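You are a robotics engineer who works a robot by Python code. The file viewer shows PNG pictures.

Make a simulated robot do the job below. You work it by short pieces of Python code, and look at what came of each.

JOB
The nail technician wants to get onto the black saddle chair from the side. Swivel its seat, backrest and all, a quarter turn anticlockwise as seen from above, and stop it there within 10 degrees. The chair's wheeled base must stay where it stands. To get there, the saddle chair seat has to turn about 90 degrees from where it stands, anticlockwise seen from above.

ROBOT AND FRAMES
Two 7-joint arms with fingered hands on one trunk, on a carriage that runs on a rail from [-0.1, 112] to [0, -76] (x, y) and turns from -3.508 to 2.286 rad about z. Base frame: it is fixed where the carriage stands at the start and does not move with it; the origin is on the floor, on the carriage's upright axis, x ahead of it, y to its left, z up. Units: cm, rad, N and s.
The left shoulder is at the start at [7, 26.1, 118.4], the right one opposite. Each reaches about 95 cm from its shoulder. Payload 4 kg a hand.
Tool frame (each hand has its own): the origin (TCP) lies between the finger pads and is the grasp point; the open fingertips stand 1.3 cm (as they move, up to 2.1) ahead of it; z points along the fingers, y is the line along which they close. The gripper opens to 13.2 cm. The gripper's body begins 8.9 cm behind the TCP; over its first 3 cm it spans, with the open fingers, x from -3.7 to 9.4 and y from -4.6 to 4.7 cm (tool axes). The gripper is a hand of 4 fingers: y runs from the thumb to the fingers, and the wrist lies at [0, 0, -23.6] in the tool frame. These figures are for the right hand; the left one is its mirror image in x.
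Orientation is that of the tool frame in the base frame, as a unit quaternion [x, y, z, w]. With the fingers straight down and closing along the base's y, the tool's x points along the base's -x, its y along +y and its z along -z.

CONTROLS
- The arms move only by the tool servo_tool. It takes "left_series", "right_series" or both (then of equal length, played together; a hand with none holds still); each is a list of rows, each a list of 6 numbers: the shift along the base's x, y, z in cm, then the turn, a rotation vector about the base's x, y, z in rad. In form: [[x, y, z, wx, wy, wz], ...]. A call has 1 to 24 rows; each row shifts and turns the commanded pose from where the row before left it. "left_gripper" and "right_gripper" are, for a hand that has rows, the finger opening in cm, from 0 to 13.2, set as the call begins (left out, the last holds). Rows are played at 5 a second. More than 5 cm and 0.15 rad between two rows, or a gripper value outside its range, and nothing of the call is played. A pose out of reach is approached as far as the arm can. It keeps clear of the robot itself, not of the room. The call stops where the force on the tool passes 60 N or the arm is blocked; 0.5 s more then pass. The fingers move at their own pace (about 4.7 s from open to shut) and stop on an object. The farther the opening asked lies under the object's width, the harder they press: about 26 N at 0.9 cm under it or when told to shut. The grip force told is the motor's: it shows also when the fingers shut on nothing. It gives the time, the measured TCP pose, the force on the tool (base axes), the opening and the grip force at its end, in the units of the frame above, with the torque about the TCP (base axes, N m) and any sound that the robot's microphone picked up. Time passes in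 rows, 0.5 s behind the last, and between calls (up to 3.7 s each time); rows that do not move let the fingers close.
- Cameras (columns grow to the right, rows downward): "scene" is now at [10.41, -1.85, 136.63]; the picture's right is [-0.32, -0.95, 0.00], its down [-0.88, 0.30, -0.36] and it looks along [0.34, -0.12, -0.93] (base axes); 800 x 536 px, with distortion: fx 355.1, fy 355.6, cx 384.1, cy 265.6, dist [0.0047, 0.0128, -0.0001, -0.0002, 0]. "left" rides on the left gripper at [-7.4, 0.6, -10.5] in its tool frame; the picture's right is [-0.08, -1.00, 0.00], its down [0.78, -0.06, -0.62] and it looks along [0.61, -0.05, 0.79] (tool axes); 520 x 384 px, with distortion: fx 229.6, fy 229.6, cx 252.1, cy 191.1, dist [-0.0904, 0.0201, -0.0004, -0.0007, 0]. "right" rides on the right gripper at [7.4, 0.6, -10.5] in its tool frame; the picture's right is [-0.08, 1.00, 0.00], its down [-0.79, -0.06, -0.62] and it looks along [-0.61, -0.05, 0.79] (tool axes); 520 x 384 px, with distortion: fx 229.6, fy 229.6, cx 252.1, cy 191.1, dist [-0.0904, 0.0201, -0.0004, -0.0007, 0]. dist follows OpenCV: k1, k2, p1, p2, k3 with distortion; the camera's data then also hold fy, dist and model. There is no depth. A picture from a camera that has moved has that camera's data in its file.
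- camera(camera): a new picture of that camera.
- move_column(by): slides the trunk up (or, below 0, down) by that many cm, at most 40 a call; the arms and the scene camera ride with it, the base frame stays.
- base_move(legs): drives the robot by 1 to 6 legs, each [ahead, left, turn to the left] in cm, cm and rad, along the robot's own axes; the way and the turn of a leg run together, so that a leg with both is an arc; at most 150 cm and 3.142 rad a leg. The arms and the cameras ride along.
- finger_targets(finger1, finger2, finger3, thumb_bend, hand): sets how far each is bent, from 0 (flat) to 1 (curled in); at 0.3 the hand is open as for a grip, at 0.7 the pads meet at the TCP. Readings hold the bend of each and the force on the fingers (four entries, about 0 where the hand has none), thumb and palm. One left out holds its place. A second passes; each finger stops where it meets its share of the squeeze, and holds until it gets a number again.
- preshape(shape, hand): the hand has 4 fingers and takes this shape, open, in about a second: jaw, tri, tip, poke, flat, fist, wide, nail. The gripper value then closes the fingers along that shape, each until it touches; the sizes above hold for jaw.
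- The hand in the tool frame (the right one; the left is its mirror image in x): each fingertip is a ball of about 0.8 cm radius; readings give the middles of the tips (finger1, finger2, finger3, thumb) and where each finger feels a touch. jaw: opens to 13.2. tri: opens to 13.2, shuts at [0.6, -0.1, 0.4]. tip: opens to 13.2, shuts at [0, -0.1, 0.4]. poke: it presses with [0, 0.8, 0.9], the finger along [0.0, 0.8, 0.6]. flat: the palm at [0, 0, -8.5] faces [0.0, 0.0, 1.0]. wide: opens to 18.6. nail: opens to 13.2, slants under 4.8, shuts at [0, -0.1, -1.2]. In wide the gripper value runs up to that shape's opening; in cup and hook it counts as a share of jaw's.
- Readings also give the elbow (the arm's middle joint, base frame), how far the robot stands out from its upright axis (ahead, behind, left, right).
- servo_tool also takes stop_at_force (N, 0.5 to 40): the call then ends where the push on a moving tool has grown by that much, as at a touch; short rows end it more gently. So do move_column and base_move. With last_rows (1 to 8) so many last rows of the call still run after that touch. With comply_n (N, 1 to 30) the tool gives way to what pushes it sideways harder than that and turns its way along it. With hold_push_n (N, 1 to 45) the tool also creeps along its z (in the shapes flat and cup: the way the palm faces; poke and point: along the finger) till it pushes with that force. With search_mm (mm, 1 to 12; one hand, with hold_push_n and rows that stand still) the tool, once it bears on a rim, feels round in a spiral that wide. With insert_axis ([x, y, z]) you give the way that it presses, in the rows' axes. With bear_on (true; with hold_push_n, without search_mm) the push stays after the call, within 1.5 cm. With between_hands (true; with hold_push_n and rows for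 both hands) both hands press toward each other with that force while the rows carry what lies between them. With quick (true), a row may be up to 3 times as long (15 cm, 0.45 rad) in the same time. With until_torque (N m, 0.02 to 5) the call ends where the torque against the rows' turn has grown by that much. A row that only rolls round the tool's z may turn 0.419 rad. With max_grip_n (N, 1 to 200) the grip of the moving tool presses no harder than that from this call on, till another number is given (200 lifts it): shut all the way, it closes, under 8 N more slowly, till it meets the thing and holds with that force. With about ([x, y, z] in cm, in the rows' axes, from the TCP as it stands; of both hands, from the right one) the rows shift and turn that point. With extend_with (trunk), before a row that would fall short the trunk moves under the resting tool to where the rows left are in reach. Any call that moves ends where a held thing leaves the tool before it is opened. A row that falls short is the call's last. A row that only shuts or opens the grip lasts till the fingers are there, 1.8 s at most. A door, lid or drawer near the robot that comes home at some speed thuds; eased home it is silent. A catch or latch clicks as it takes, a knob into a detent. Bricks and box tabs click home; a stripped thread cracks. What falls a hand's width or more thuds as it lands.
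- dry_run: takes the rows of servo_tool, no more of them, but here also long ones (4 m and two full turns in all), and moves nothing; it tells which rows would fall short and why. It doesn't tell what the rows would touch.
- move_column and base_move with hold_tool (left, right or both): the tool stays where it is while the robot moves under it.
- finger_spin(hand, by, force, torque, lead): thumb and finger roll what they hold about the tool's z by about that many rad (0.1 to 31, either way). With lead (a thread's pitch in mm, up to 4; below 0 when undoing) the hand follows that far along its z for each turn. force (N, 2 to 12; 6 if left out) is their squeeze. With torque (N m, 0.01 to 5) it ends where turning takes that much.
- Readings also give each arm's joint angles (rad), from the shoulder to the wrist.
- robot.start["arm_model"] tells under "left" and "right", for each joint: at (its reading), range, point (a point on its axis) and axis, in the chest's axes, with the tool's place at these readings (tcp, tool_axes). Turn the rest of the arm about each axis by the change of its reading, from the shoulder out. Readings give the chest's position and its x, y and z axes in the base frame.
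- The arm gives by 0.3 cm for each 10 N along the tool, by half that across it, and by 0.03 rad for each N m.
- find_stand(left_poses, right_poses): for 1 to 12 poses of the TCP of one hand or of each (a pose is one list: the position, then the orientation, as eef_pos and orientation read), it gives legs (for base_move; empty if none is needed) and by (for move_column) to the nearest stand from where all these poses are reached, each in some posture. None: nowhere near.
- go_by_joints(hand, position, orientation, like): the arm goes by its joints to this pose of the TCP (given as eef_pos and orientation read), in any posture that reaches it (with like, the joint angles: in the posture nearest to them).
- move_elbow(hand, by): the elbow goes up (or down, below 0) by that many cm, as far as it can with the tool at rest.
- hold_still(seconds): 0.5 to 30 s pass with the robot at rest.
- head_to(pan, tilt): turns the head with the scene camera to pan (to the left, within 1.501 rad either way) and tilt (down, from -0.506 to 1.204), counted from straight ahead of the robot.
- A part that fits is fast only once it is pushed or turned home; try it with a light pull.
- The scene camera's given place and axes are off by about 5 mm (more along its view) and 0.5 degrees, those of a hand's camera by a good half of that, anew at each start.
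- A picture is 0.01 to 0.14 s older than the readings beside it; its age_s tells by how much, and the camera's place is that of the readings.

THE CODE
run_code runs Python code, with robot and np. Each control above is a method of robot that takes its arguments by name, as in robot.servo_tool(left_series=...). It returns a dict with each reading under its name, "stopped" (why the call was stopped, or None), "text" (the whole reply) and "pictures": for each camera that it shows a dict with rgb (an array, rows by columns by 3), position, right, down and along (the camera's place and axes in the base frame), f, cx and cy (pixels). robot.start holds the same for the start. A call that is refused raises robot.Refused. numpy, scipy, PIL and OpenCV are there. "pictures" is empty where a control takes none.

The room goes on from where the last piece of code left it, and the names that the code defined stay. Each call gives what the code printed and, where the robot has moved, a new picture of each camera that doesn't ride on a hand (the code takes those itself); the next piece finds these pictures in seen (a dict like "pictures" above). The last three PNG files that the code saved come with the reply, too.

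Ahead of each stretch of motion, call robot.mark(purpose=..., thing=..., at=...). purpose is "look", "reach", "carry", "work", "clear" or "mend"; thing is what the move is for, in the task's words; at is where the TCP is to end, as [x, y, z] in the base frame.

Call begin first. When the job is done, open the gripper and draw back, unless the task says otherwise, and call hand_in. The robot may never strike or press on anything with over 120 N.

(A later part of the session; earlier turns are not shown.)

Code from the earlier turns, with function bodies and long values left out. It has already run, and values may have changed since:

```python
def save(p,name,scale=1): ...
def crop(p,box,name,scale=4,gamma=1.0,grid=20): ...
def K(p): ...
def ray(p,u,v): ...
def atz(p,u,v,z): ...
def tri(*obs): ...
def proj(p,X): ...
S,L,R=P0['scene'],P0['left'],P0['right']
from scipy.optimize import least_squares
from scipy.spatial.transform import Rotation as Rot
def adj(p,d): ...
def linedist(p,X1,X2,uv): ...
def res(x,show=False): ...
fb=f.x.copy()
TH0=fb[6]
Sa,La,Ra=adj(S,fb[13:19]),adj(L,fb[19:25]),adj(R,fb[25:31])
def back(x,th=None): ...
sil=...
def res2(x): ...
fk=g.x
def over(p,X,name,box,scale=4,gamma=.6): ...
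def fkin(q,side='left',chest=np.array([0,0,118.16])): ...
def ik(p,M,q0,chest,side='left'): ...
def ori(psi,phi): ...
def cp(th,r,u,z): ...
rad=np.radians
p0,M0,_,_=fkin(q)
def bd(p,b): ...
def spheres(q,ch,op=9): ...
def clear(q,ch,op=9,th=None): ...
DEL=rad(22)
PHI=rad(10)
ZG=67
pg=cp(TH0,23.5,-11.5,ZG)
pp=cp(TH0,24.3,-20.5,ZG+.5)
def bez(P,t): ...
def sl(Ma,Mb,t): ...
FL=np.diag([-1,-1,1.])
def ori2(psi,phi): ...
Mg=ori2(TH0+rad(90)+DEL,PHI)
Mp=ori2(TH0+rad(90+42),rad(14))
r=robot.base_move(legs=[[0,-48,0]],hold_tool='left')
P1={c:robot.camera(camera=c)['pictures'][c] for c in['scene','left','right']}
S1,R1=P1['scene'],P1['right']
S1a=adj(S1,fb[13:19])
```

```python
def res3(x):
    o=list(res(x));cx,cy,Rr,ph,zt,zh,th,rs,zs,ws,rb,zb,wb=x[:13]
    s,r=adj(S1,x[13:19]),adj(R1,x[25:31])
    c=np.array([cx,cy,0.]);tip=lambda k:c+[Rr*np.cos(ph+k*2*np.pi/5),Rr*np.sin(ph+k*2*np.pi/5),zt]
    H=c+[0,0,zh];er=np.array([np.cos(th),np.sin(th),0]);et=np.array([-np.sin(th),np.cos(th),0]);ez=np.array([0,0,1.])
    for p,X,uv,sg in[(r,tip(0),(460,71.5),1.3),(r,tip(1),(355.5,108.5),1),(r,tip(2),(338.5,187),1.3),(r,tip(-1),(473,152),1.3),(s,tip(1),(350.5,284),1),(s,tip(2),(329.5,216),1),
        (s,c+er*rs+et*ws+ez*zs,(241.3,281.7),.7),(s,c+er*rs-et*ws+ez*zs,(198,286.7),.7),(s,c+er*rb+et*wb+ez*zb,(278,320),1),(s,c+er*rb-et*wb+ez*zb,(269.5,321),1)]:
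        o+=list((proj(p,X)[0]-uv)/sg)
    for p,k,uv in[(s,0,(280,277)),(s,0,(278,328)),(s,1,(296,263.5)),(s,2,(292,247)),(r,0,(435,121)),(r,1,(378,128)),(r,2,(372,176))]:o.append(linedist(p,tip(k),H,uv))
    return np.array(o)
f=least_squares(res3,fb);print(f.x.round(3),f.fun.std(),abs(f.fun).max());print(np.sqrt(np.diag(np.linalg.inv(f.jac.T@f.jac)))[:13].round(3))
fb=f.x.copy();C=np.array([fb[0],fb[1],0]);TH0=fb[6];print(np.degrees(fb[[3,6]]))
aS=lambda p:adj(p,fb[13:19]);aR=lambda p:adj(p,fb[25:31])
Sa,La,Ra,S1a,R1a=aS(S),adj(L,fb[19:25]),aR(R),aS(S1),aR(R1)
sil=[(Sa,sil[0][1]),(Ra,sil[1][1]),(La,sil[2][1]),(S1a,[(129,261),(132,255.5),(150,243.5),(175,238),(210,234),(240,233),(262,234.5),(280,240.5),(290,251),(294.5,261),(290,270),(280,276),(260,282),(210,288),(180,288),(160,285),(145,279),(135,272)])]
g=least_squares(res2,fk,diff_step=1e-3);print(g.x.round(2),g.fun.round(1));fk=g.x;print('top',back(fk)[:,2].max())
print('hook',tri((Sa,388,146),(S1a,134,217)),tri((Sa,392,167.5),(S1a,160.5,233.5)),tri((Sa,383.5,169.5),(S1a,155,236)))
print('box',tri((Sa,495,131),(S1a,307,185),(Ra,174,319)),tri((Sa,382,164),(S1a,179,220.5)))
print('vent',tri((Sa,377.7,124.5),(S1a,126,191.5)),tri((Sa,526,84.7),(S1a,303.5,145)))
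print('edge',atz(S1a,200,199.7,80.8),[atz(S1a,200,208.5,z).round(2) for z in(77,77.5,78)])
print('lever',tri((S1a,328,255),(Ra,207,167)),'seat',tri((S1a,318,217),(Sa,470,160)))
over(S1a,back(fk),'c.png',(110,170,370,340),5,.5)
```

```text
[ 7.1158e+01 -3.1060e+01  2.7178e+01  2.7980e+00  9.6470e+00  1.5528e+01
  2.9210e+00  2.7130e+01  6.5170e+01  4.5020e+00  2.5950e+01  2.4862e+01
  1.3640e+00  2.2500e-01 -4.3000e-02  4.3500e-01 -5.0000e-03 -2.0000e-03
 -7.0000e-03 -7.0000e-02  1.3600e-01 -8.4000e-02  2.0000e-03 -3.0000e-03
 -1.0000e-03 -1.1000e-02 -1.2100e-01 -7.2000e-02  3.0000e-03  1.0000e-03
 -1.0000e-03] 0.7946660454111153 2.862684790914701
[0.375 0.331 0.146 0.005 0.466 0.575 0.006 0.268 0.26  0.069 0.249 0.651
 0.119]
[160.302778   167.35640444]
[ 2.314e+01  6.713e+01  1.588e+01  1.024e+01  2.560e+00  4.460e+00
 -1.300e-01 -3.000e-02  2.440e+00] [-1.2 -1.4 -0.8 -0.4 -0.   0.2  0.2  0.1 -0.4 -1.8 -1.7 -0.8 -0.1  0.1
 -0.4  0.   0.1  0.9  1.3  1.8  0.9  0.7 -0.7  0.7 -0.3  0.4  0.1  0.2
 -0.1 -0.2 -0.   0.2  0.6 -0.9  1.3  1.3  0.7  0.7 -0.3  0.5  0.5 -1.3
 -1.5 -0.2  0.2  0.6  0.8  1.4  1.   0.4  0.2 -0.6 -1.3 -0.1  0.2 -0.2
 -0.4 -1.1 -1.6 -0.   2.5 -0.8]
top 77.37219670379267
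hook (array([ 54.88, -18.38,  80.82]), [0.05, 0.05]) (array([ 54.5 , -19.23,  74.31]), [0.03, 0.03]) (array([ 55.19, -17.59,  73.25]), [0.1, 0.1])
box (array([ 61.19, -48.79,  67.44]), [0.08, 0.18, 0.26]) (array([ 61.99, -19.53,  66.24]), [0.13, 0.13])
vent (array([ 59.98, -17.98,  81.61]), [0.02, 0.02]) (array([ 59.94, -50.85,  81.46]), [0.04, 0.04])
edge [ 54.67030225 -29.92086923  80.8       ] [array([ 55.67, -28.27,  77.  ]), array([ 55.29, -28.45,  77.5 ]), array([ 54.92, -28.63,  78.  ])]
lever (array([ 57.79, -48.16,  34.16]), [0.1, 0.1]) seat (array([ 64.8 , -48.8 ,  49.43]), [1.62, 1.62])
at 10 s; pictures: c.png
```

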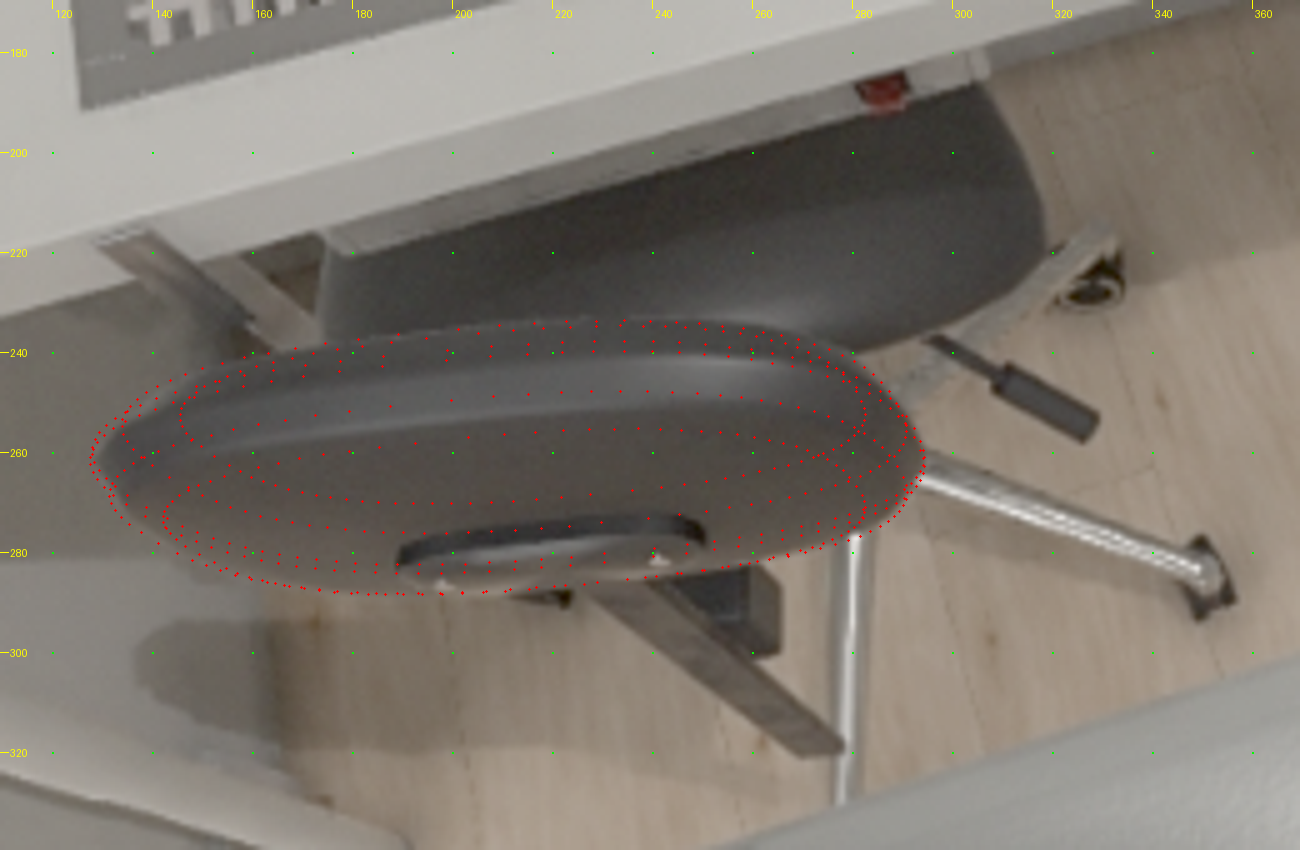

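```python
robot.mark(purpose='reach',thing='saddle chair backrest',at=[41.0,-0.3,66.5])
r=robot.move_column(by=-13);last=r
def show(r):
    for k in['stopped','time_s','left_eef_pos','left_orientation','left_wrist_force','left_moment','left_grip_width','left_finger_force','left_finger forces','left_fingertips','left_joint angles','left_elbow','chest position']:print(k,r.get(k))
show(r)
def cur(r):return np.array(r['left_eef_pos'],float),Rot.from_quat(r['left_orientation']).as_matrix()
def rows(path,start):
    o=[];p,M=start
    for a,B in path:o.append([float(v) for v in np.r_[a-p,Rot.from_matrix(B@M.T).as_rotvec()]]);p,M=a,B
    return o
RB=23.15;UG=-11.0
pg=cp(TH0,RB,UG,ZG);Mg=ori2(TH0+rad(90)+DEL,PHI)
psi_p=TH0+rad(90+38);pp=cp(TH0,23.8,-20.5,ZG+.5);Mp=ori2(psi_p,rad(14))
pa,Ma=cur(r)
roll=Rot.from_matrix(ori2(psi_p,rad(90)).T@Ma).as_rotvec()
ts=np.linspace(0,1,23)[1:];ts=0.5*ts+0.5*(3*ts**2-2*ts**3)
app=[(bez([pa,[46,1,67],pp],t),ori2(psi_p,rad(90-76*t))@Rot.from_rotvec(roll*(1-t)).as_matrix()) for t in ts]
q=np.array(r['left_joint angles']);ch=np.array(r['chest position'])
for p,M in app[1::2]:
    q,e=ik(p,M,q,ch);_,_,pts,_=fkin(q,'left',ch);a,b=clear(q,ch,10,TH0);print(p.round(0),q.round(2),round(e,2),pts[3].round(0),pts[5].round(0),*a,*b)
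rw=rows(app,(pa,Ma));print(np.linalg.norm(np.array(rw)[:,3:],axis=1).max())
arc=[(cp(TH0+a,RB,UG,ZG),ori2(TH0+a+rad(90)+DEL,PHI)) for a in rad(np.arange(8,97,8))]
print(robot.dry_run(left_series=rows(app[1::2]+[(pg,Mg)]+arc,(pa,Ma)))['text'])
```

```text
stopped None
time_s 12.1
left_eef_pos [41.02, -0.31, 66.45]
left_orientation [-0.001, 1.0, 0.001, 0.0]
left_wrist_force [0.1, -0.8, 0.6]
left_moment [0.01, 0.02, 0.0]
left_grip_width 13.16
left_finger_force 0.1
left_finger forces [0.0, 0.0, 0.1, 0.0, 0.1, 0.0]
left_fingertips [[-2.22, 7.33, 0.57], [-0.01, 7.37, 0.57], [2.25, 7.46, 0.51], [0.0, -7.61, 0.36]]
left_joint angles [0.906, 1.445, -1.279, 1.815, -1.744, 1.234, -1.182]
left_elbow [13.61, 14.66, 101.2]
chest position [-0.07, -48.01, 105.42]
[42. -0. 67.] [ 0.89  1.47 -1.28  1.79 -1.67  1.16 -1.14] 0.0 [ 13.  15. 102.] [41.  1. 90.] 3.0 cam desk 7.7 thumbk
[42. -0. 67.] [ 0.86  1.49 -1.29  1.75 -1.55  1.06 -1.1 ] 0.0 [ 12.  15. 102.] [41.  4. 90.] 3.0 cam desk 6.9 thumbk
[43. -0. 67.] [ 0.83  1.51 -1.3   1.69 -1.38  0.95 -1.07] 0.0 [ 11.  15. 103.] [40.  6. 89.] 3.2 cam desk 6.1 thumb
[44. -0. 67.] [ 0.79  1.52 -1.32  1.64 -1.15  0.85 -1.07] 0.0 [ 11.  15. 103.] [40.  9. 88.] 3.8 cam desk 5.6 thumb
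[46. -1. 67.] [ 0.73  1.52 -1.35  1.58 -0.89  0.79 -1.08] 0.0 [ 11.  15. 102.] [40. 11. 87.] 4.2 thumbk desk 5.9 thumb
[47. -1. 67.] [ 0.68  1.49 -1.36  1.54 -0.62  0.77 -1.1 ] 0.0 [ 11.  15. 101.] [40. 13. 85.] 3.1 thumbk desk 6.4 thumb
[48. -2. 67.] [ 0.63  1.45 -1.36  1.49 -0.38  0.8  -1.09] 0.0 [ 12.  15. 100.] [40. 14. 82.] 3.1 thumbk desk 7.2 thumb
[50. -3. 67.] [ 0.59  1.4  -1.35  1.44 -0.2   0.86 -1.03] 0.0 [13. 14. 98.] [41. 15. 80.] 4.0 thumbk desk 7.0 tip
[51. -4. 67.] [ 0.56  1.34 -1.35  1.39 -0.07  0.93 -0.96] 0.0 [14. 14. 96.] [41. 15. 77.] 4.4 wristback wall 5.0 tip
[52. -5. 67.] [ 0.55  1.29 -1.35  1.34  0.03  0.99 -0.87] 0.0 [15. 13. 94.] [42. 15. 75.] 3.9 wristback wall 3.4 tip
[52. -6. 68.] [ 0.55  1.24 -1.36  1.3   0.09  1.04 -0.8 ] 0.0 [15. 12. 93.] [43. 15. 73.] 3.6 wristback wall 2.2 tip
0.13670934405139867
every row is in reach
left fingertips at the last pose, as now bent (base frame): [[59.5, -59.8, 64.5], [59.9, -59.7, 66.8], [60.3, -59.6, 69.1], [55.8, -45.2, 66.8]]
at 12 s; pictures: scene
```

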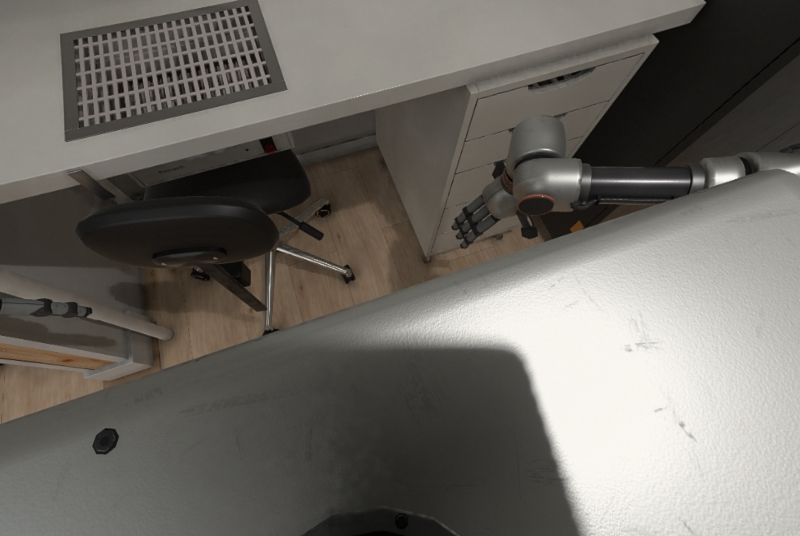

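```python
P2={c:robot.camera(camera=c)['pictures'][c] for c in['scene','right']}
psi_p=TH0+rad(90+41);pp=cp(TH0,24.2,-20.3,ZG+.3);Mp=ori2(psi_p,rad(14))
roll=Rot.from_matrix(ori2(psi_p,rad(90)).T@Ma).as_rotvec()
ts=np.linspace(0,1,25)[1:];ts=0.5*ts+0.5*(3*ts**2-2*ts**3)
app=[(bez([pa,[43.5,0,66.5],pp],t),ori2(psi_p,rad(90-76*t))@Rot.from_rotvec(roll*(1-t)).as_matrix()) for t in ts]
q=np.array(last['left_joint angles']);mins=[]
for p,M in app:
    q,e=ik(p,M,q,ch);mins.append(clear(q,ch,10.5,TH0))
print(min(m[0] for m in mins),min(m[1] for m in mins))
assert min(m[0][0] for m in mins)>2.8 and min(m[1][0] for m in mins)>1.8
robot.mark(purpose='reach',thing='saddle chair backrest',at=[float(v) for v in pg.round(1)])
r=robot.servo_tool(left_series=rows(app,(pa,Ma)),left_gripper=10.5);last=r;show(r);cmd=(pp,Mp)
P3={c:robot.camera(camera=c)['pictures'][c] for c in['scene','left']}
crop(P3['left'],(0,0,520,384),'a.png',3,.6)
over(P3['left'],back(fk),'b.png',(0,0,520,384),3,.6)
crop(P2['right'],(0,0,520,384),'c.png',2,.6)
```

```text
(np.float64(3.2), 'cam', 'desk') (np.float64(2.4), 'tip')
stopped None
time_s 17.2
left_eef_pos [51.94, -5.87, 67.21]
left_orientation [0.677, -0.404, 0.529, 0.315]
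left_wrist_force [-0.1, -0.3, -0.4]
left_moment [-0.03, 0.02, -0.01]
left_grip_width 10.48
left_finger_force 0.1
left_finger forces [0.0, 0.1, 0.1, 0.0, 0.1, 0.1]
left_fingertips [[-2.28, 5.93, 0.65], [0.06, 5.97, 0.63], [2.3, 5.97, 0.63], [0.01, -6.29, 0.39]]
left_joint angles [0.588, 1.286, -1.454, 1.388, 0.206, 0.969, -0.892]
left_elbow [14.61, 12.57, 94.36]
chest position [0.11, -48.03, 105.39]
at 17 s; pictures: scene, a.png, b.png, c.png
```

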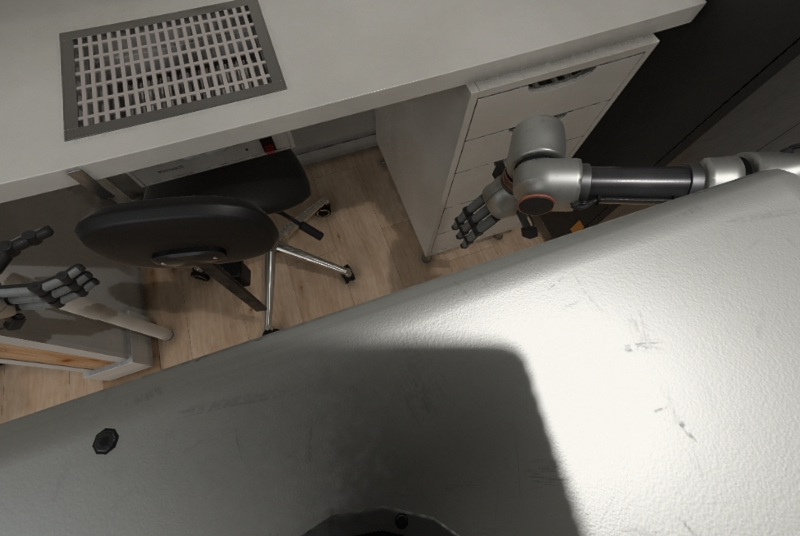

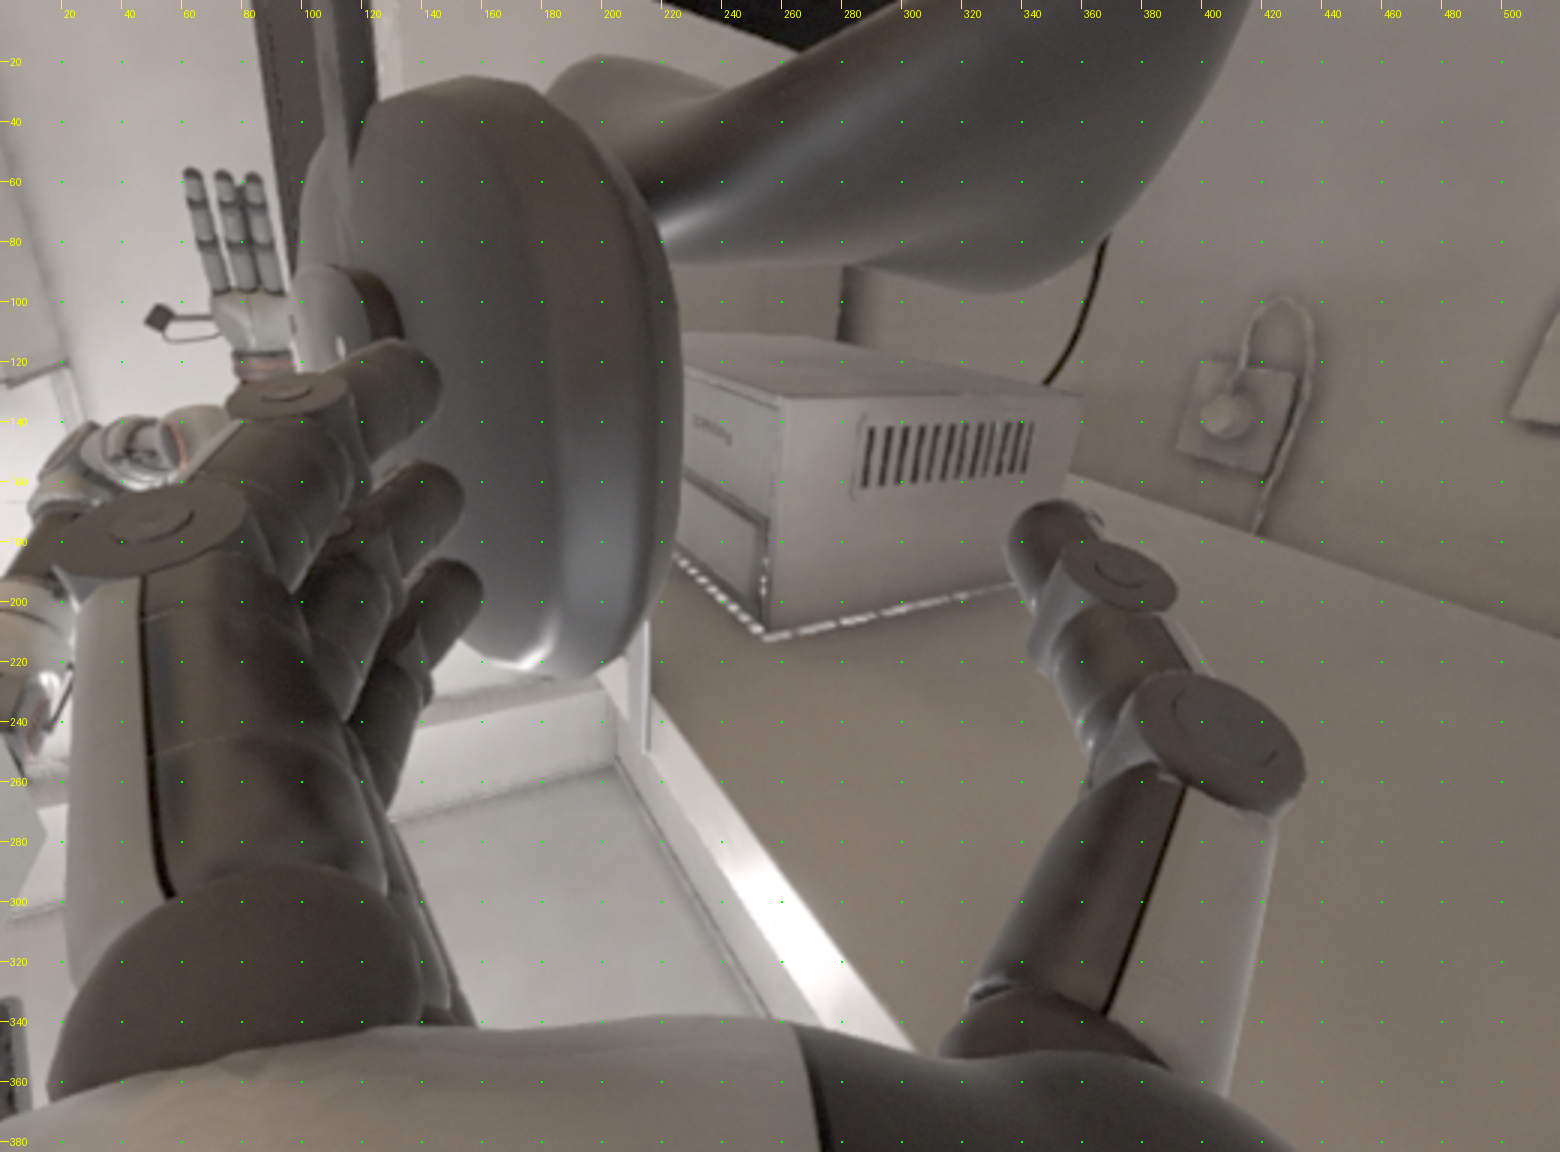

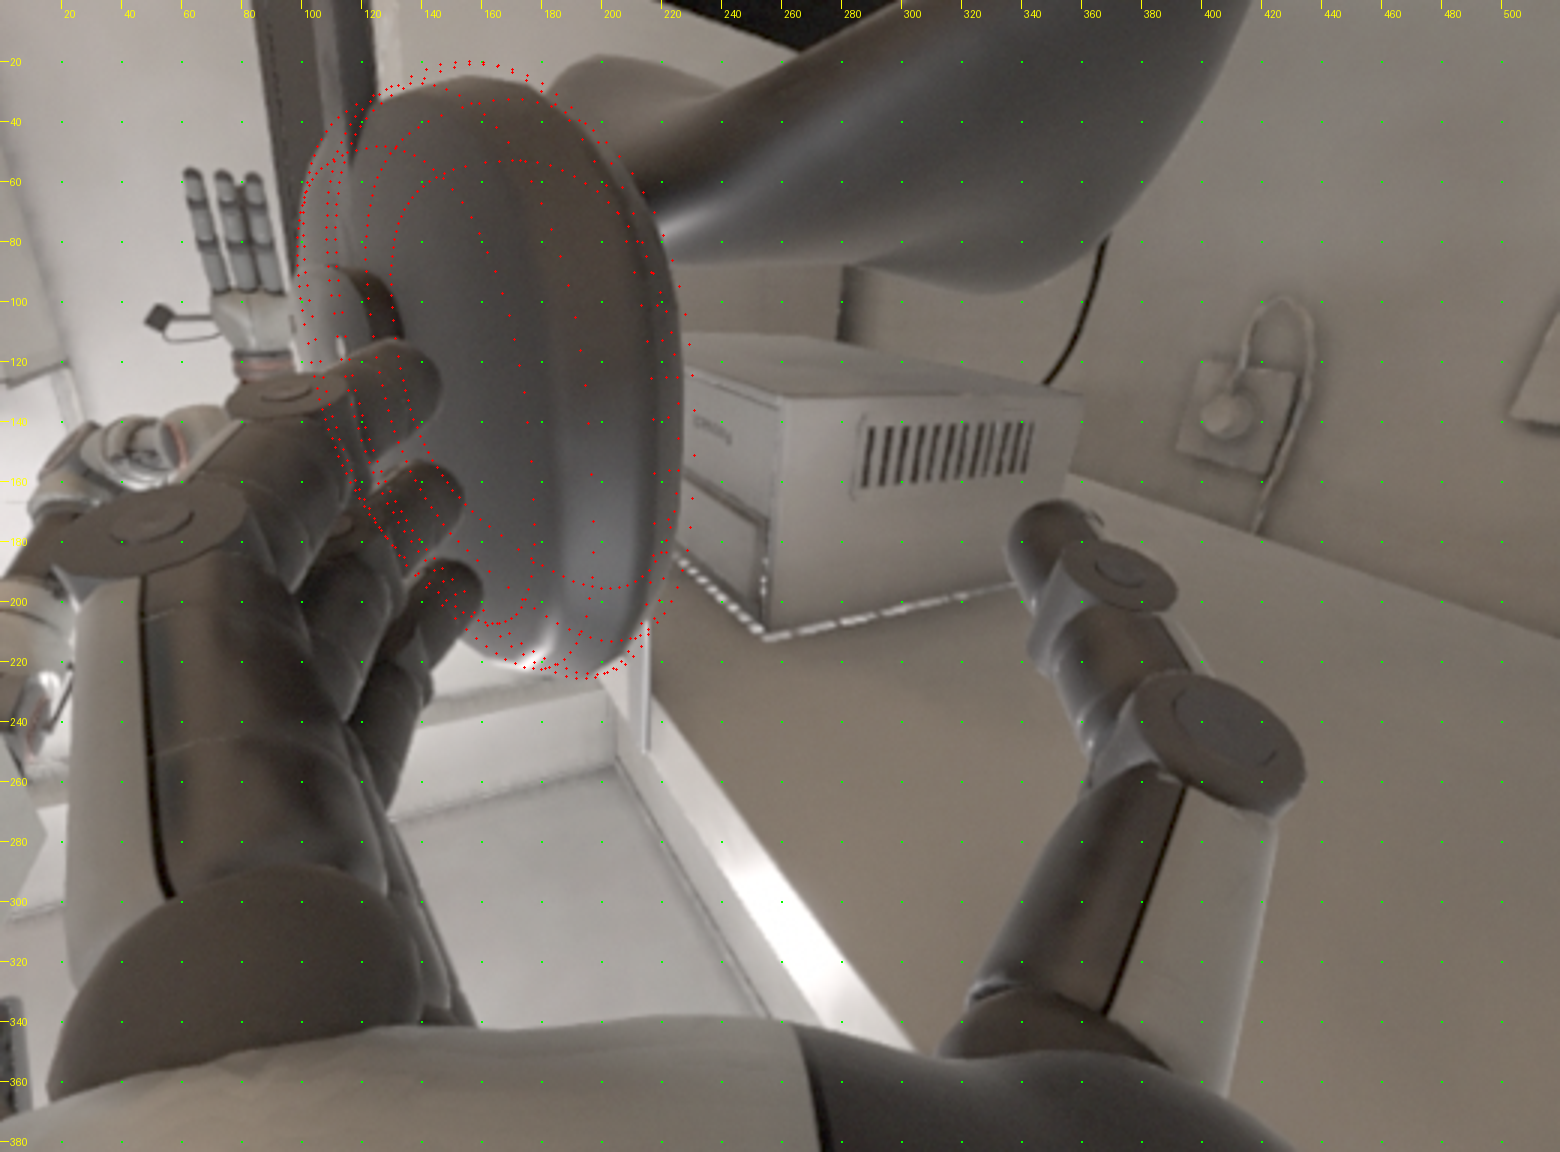

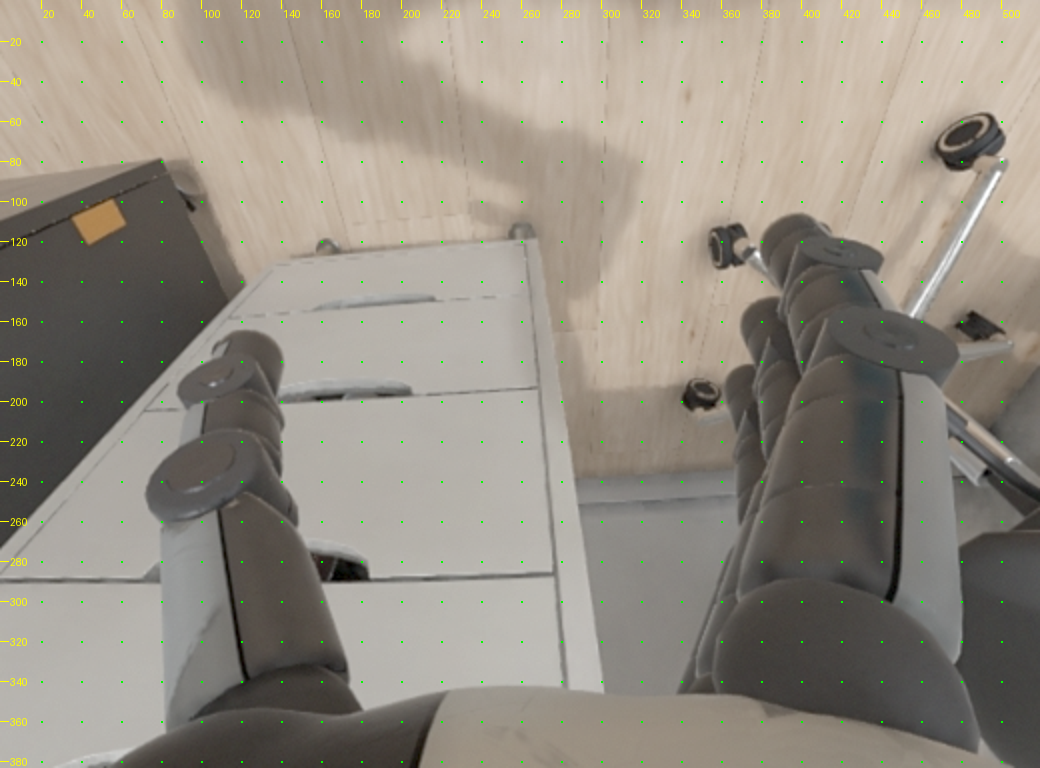

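```python
RB=23.55
pg=cp(TH0,RB,UG,ZG);Mg=ori2(TH0+rad(90)+DEL,PHI)
ts=np.linspace(0,1,9)[1:];ts=0.4*ts+0.6*(3*ts**2-2*ts**3)
inn=[(bez([pp,pg],t),sl(Mp,Mg,t**1.5)) for t in ts]
q=np.array(last['left_joint angles']);mins=[]
for p,M in inn:
    q,e=ik(p,M,q,ch);mins.append(clear(q,ch,8.5,TH0))
print(min(m[0] for m in mins),min(m[1] for m in mins))
assert min(m[0][0] for m in mins)>2.5 and min(m[1][0] for m in mins)>1
r=robot.servo_tool(left_series=rows(inn,cmd),left_gripper=8.5);cmd=(pg,Mg);show(r)
assert r['stopped'] is None and np.linalg.norm(r['left_wrist_force'])<4
r=robot.servo_tool(left_series=[[0]*6]*4,left_gripper=0,max_grip_n=20);last=r;print(r['text'])
P4={c:robot.camera(camera=c)['pictures'][c] for c in['scene','left','right']}
over(P4['left'],back(fk),'b.png',(0,0,520,384),2,.6)
crop(P4['scene'],(0,120,380,350),'a.png',4,.6)
```

```text
(np.float64(3.3), 'thumb', 'dust') (np.float64(1.0), 'tip')
Traceback (most recent call last):
  File "code14", line 10, in <module>
    assert min(m[0][0] for m in mins)>2.5 and min(m[1][0] for m in mins)>1
           ^^^^^^^^^^^^^^^^^^^^^^^^^^^^^^^^^^^^^^^^^^^^^^^^^^^^^^^^^^^^^^^
AssertionError
at 17 s; pictures: none, as the robot has not moved
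```

```python
inn=[(bez([pp,cp(TH0,24.6,-15.5,ZG),pg],t),sl(Mp,Mg,t**1.3)) for t in ts]
q=np.array(last['left_joint angles']);mins=[]
for p,M in inn:
    q,e=ik(p,M,q,ch);mins.append(clear(q,ch,10.5,TH0))
print(min(m[0] for m in mins),min(m[1] for m in mins))
assert min(m[0][0] for m in mins)>2 and min(m[1][0] for m in mins)>1.3
robot.mark(purpose='reach',thing='saddle chair backrest',at=[float(v) for v in pg.round(1)])
r=robot.servo_tool(left_series=rows(inn,cmd));cmd=(pg,Mg);show(r)
assert r['stopped'] is None and np.linalg.norm(r['left_wrist_force'])<4
r=robot.servo_tool(left_series=[[0]*6]*4,left_gripper=0,max_grip_n=20);last=r;print(r['text'])
P4={c:robot.camera(camera=c)['pictures'][c] for c in['scene','left','right']}
over(P4['left'],back(fk),'b.png',(0,0,520,384),2,.6)
crop(P4['scene'],(0,120,380,350),'a.png',4,.6)
```

```text
(np.float64(2.7), 'thumb', 'dust') (np.float64(2.0), 'tip')
stopped None
time_s 19.3
left_eef_pos [50.56, -15.2, 66.98]
left_orientation [0.585, -0.496, 0.49, 0.415]
left_wrist_force [-0.3, 0.1, 0.5]
left_moment [0.02, 0.01, 0.02]
left_grip_width 10.48
left_finger_force 0.0
left_finger forces [0.0, 0.0, 0.0, 0.1, 0.0, 0.0]
left_fingertips [[-2.28, 5.93, 0.65], [0.06, 5.97, 0.63], [2.3, 5.97, 0.63], [0.01, -6.29, 0.39]]
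left_joint angles [0.693, 1.117, -1.506, 1.283, -0.031, 1.168, -0.799]
left_elbow [19.48, 10.32, 90.78]
chest position [0.1, -48.03, 105.39]
time_s: 23.0
left_eef_pos: [50.52, -15.01, 66.93]
left_orientation: [0.582, -0.497, 0.488, 0.419]
left_wrist_force: [-0.8, -0.2, 0.1]
left_mean force: [-0.19, 0.16, -0.2]
left_moment: [-0.02, 0.06, -0.37]
left_grip_width: 5.1
left_finger_force: 20.0
left_shape: jaw
left_bend: [0.58, 0.58, 0.57, 0.51]
left_finger forces: [6.1, 6.8, 7.1, 0.0, 20.1, 0.0]
left_fingertips: [[-2.34, 2.69, 0.48], [-0.02, 2.96, 0.57], [2.22, 2.98, 0.51], [0.01, -4.09, 0.27]]
left_touch: [[-2.28, 2.18, 0.69], [-0.02, 2.32, 0.68], [2.33, 2.52, 0.66], [0.01, -3.37, 0.05]]
left_joint angles: [0.698, 1.114, -1.51, 1.272, -0.037, 1.182, -0.796]
left_elbow: [19.49, 10.24, 90.42]
right_eef_pos: [37.14, -83.85, 57.27]
right_orientation: [-0.002, 1.0, 0.0, 0.0]
right_wrist_force: [0.6, -0.2, -0.4]
right_mean force: [-0.05, -0.09, 0.09]
right_moment: [0.0, 0.0, 0.01]
right_grip_width: 13.19
right_finger_force: 0.1
right_shape: jaw
right_bend: [0.3, 0.3, 0.3, 0.3]
right_finger forces: [0.0, 0.0, 0.0, 0.0, 0.0, 0.0]
right_fingertips: [[2.31, 7.37, 0.4], [0.02, 7.42, 0.5], [-2.31, 7.39, 0.49], [0.03, -7.46, 0.36]]
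right_joint angles: [0.332, 1.173, -1.044, 2.281, 0.827, -1.361, -0.508]
right_elbow: [14.05, -107.83, 89.81]
left joints allow a turn about the tool's z of: [2.443, -4.189]
trunk travel left (down, up): [-53.1, 40.9]
robot x, y, heading: [0.02, -48.31, 0.0]
stands out: [57.2, 21.8, 181.1, 67.0]
chest position: [0.11, -48.03, 105.39]
chest axes: [[1.0, 0.0007, 0.0], [-0.0007, 1.0, 0.0], [0.0, 0.0, 1.0]]
head pan, tilt: [-0.328, 1.201]
at 23 s; pictures: scene, b.png, a.png
```

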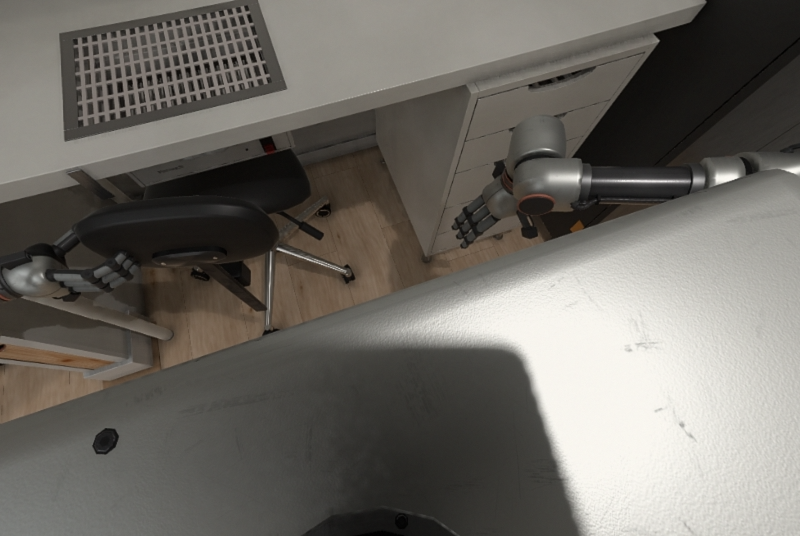

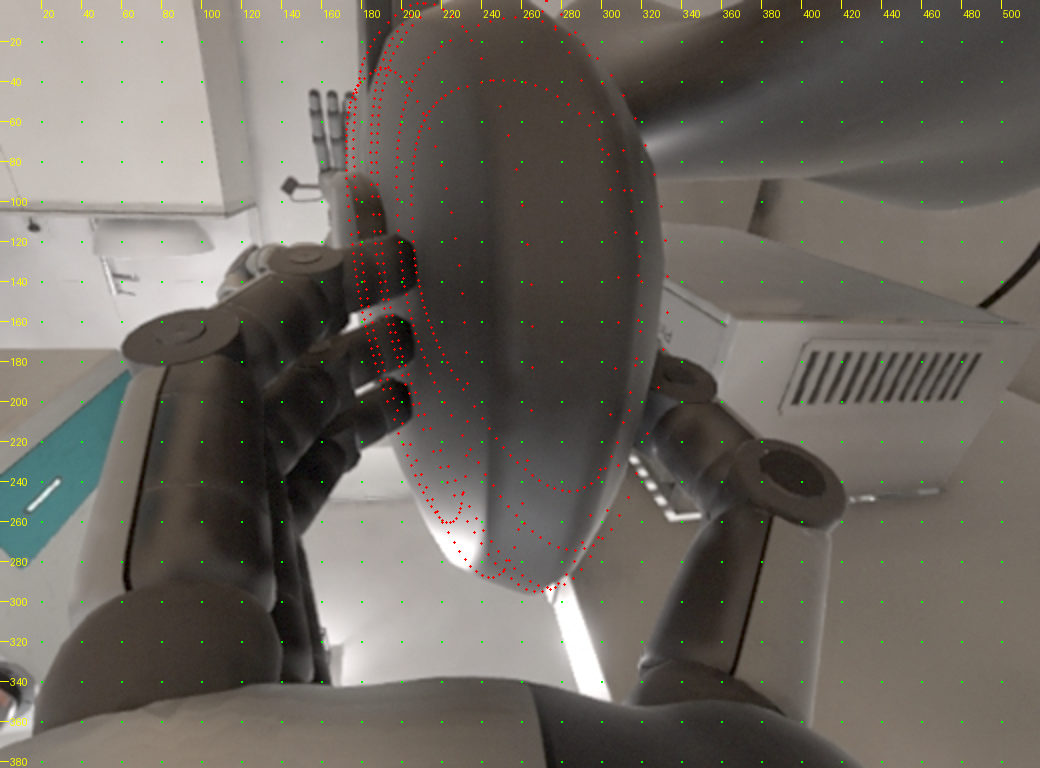

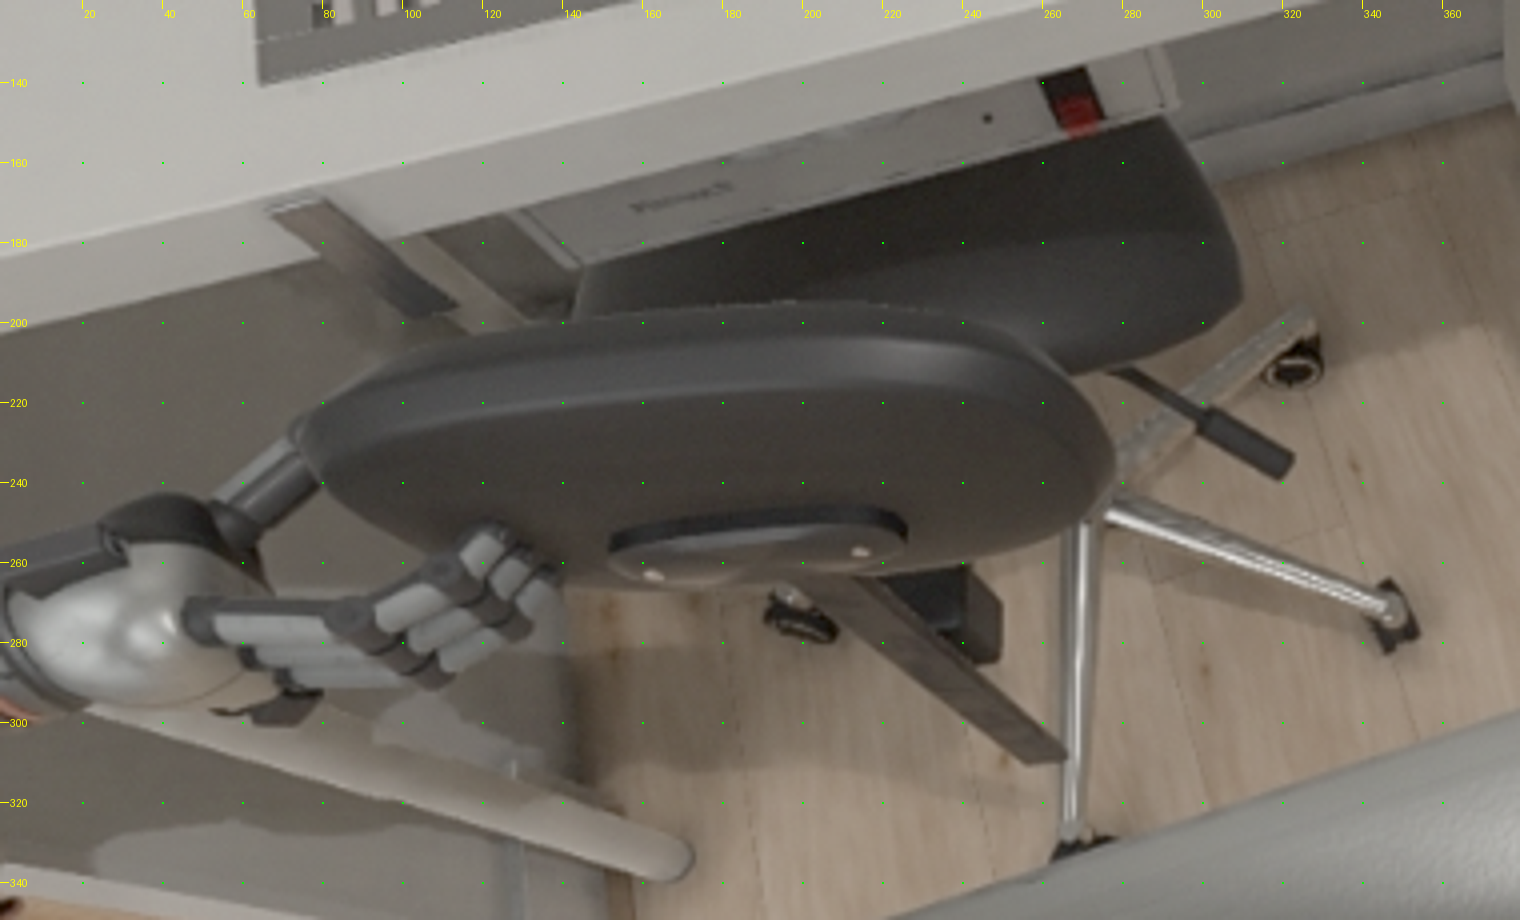

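```python
def arcpose(a):return cp(TH0+rad(a),RB,UG,ZG),ori2(TH0+rad(a)+rad(90)+DEL,PHI)
angs=[1,2.5,5,7.5,10,12.5,15,17.5,20,22.5,25,27.5,30,32,34,35]
path=[arcpose(a) for a in angs]
print(robot.dry_run(left_series=rows([arcpose(a) for a in np.arange(4,97,4)],cmd))['text'])
robot.mark(purpose='work',thing='saddle chair seat',at=[float(v) for v in arcpose(90)[0].round(1)])
r=robot.servo_tool(left_series=rows(path,cmd),stop_at_force=18);last=r;show(r);cmd=path[-1];print(cmd[0])
P5={c:robot.camera(camera=c)['pictures'][c] for c in['scene','left','right']}
def marks(a):
    th=TH0+rad(a);X=[C+[fb[2]*np.cos(fb[3]+k*2*np.pi/5),fb[2]*np.sin(fb[3]+k*2*np.pi/5),fb[4]] for k in range(5)]
    X+=[cp(th,fb[7],s*fb[9],fb[8]) for s in(1,-1)]+[cp(th,fb[10],s*fb[12],fb[11]) for s in(1,-1)]
    return np.vstack([X,back(fk,th)[180:270]])
over(aS(P5['scene']),marks(35),'a.png',(60,120,440,400),4,.6)
crop(P5['left'],(0,0,520,384),'b.png',2,.6);over(aR(P5['right']),marks(35),'c.png',(0,0,520,384),2,.6)
```

```text
every row is in reach
left fingertips at the last pose, as now bent (base frame): [[58.2, -55.7, 64.6], [58.7, -55.7, 66.8], [59.1, -55.7, 69.1], [56.6, -49.0, 66.9]]
stopped None
time_s 29.7
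left_eef_pos [45.23, -29.78, 66.94]
left_orientation [0.705, -0.3, 0.59, 0.253]
left_wrist_force [-0.2, -0.8, -0.1]
left_moment [-0.02, 0.0, -0.57]
left_grip_width 5.08
left_finger_force 19.7
left_finger forces [6.7, 7.0, 8.1, 0.1, 21.8, 0.0]
left_fingertips [[-2.34, 2.69, 0.48], [-0.05, 2.87, 0.39], [2.22, 2.98, 0.51], [0.01, -4.09, 0.27]]
left_joint angles [-0.339, 0.827, -0.494, 2.222, 0.813, -0.073, -1.911]
left_elbow [0.87, 4.35, 79.54]
chest position [0.02, -48.17, 105.25]
[ 45.19428642 -29.8445458   67.        ]
at 30 s; pictures: scene, a.png, b.png, c.png
```

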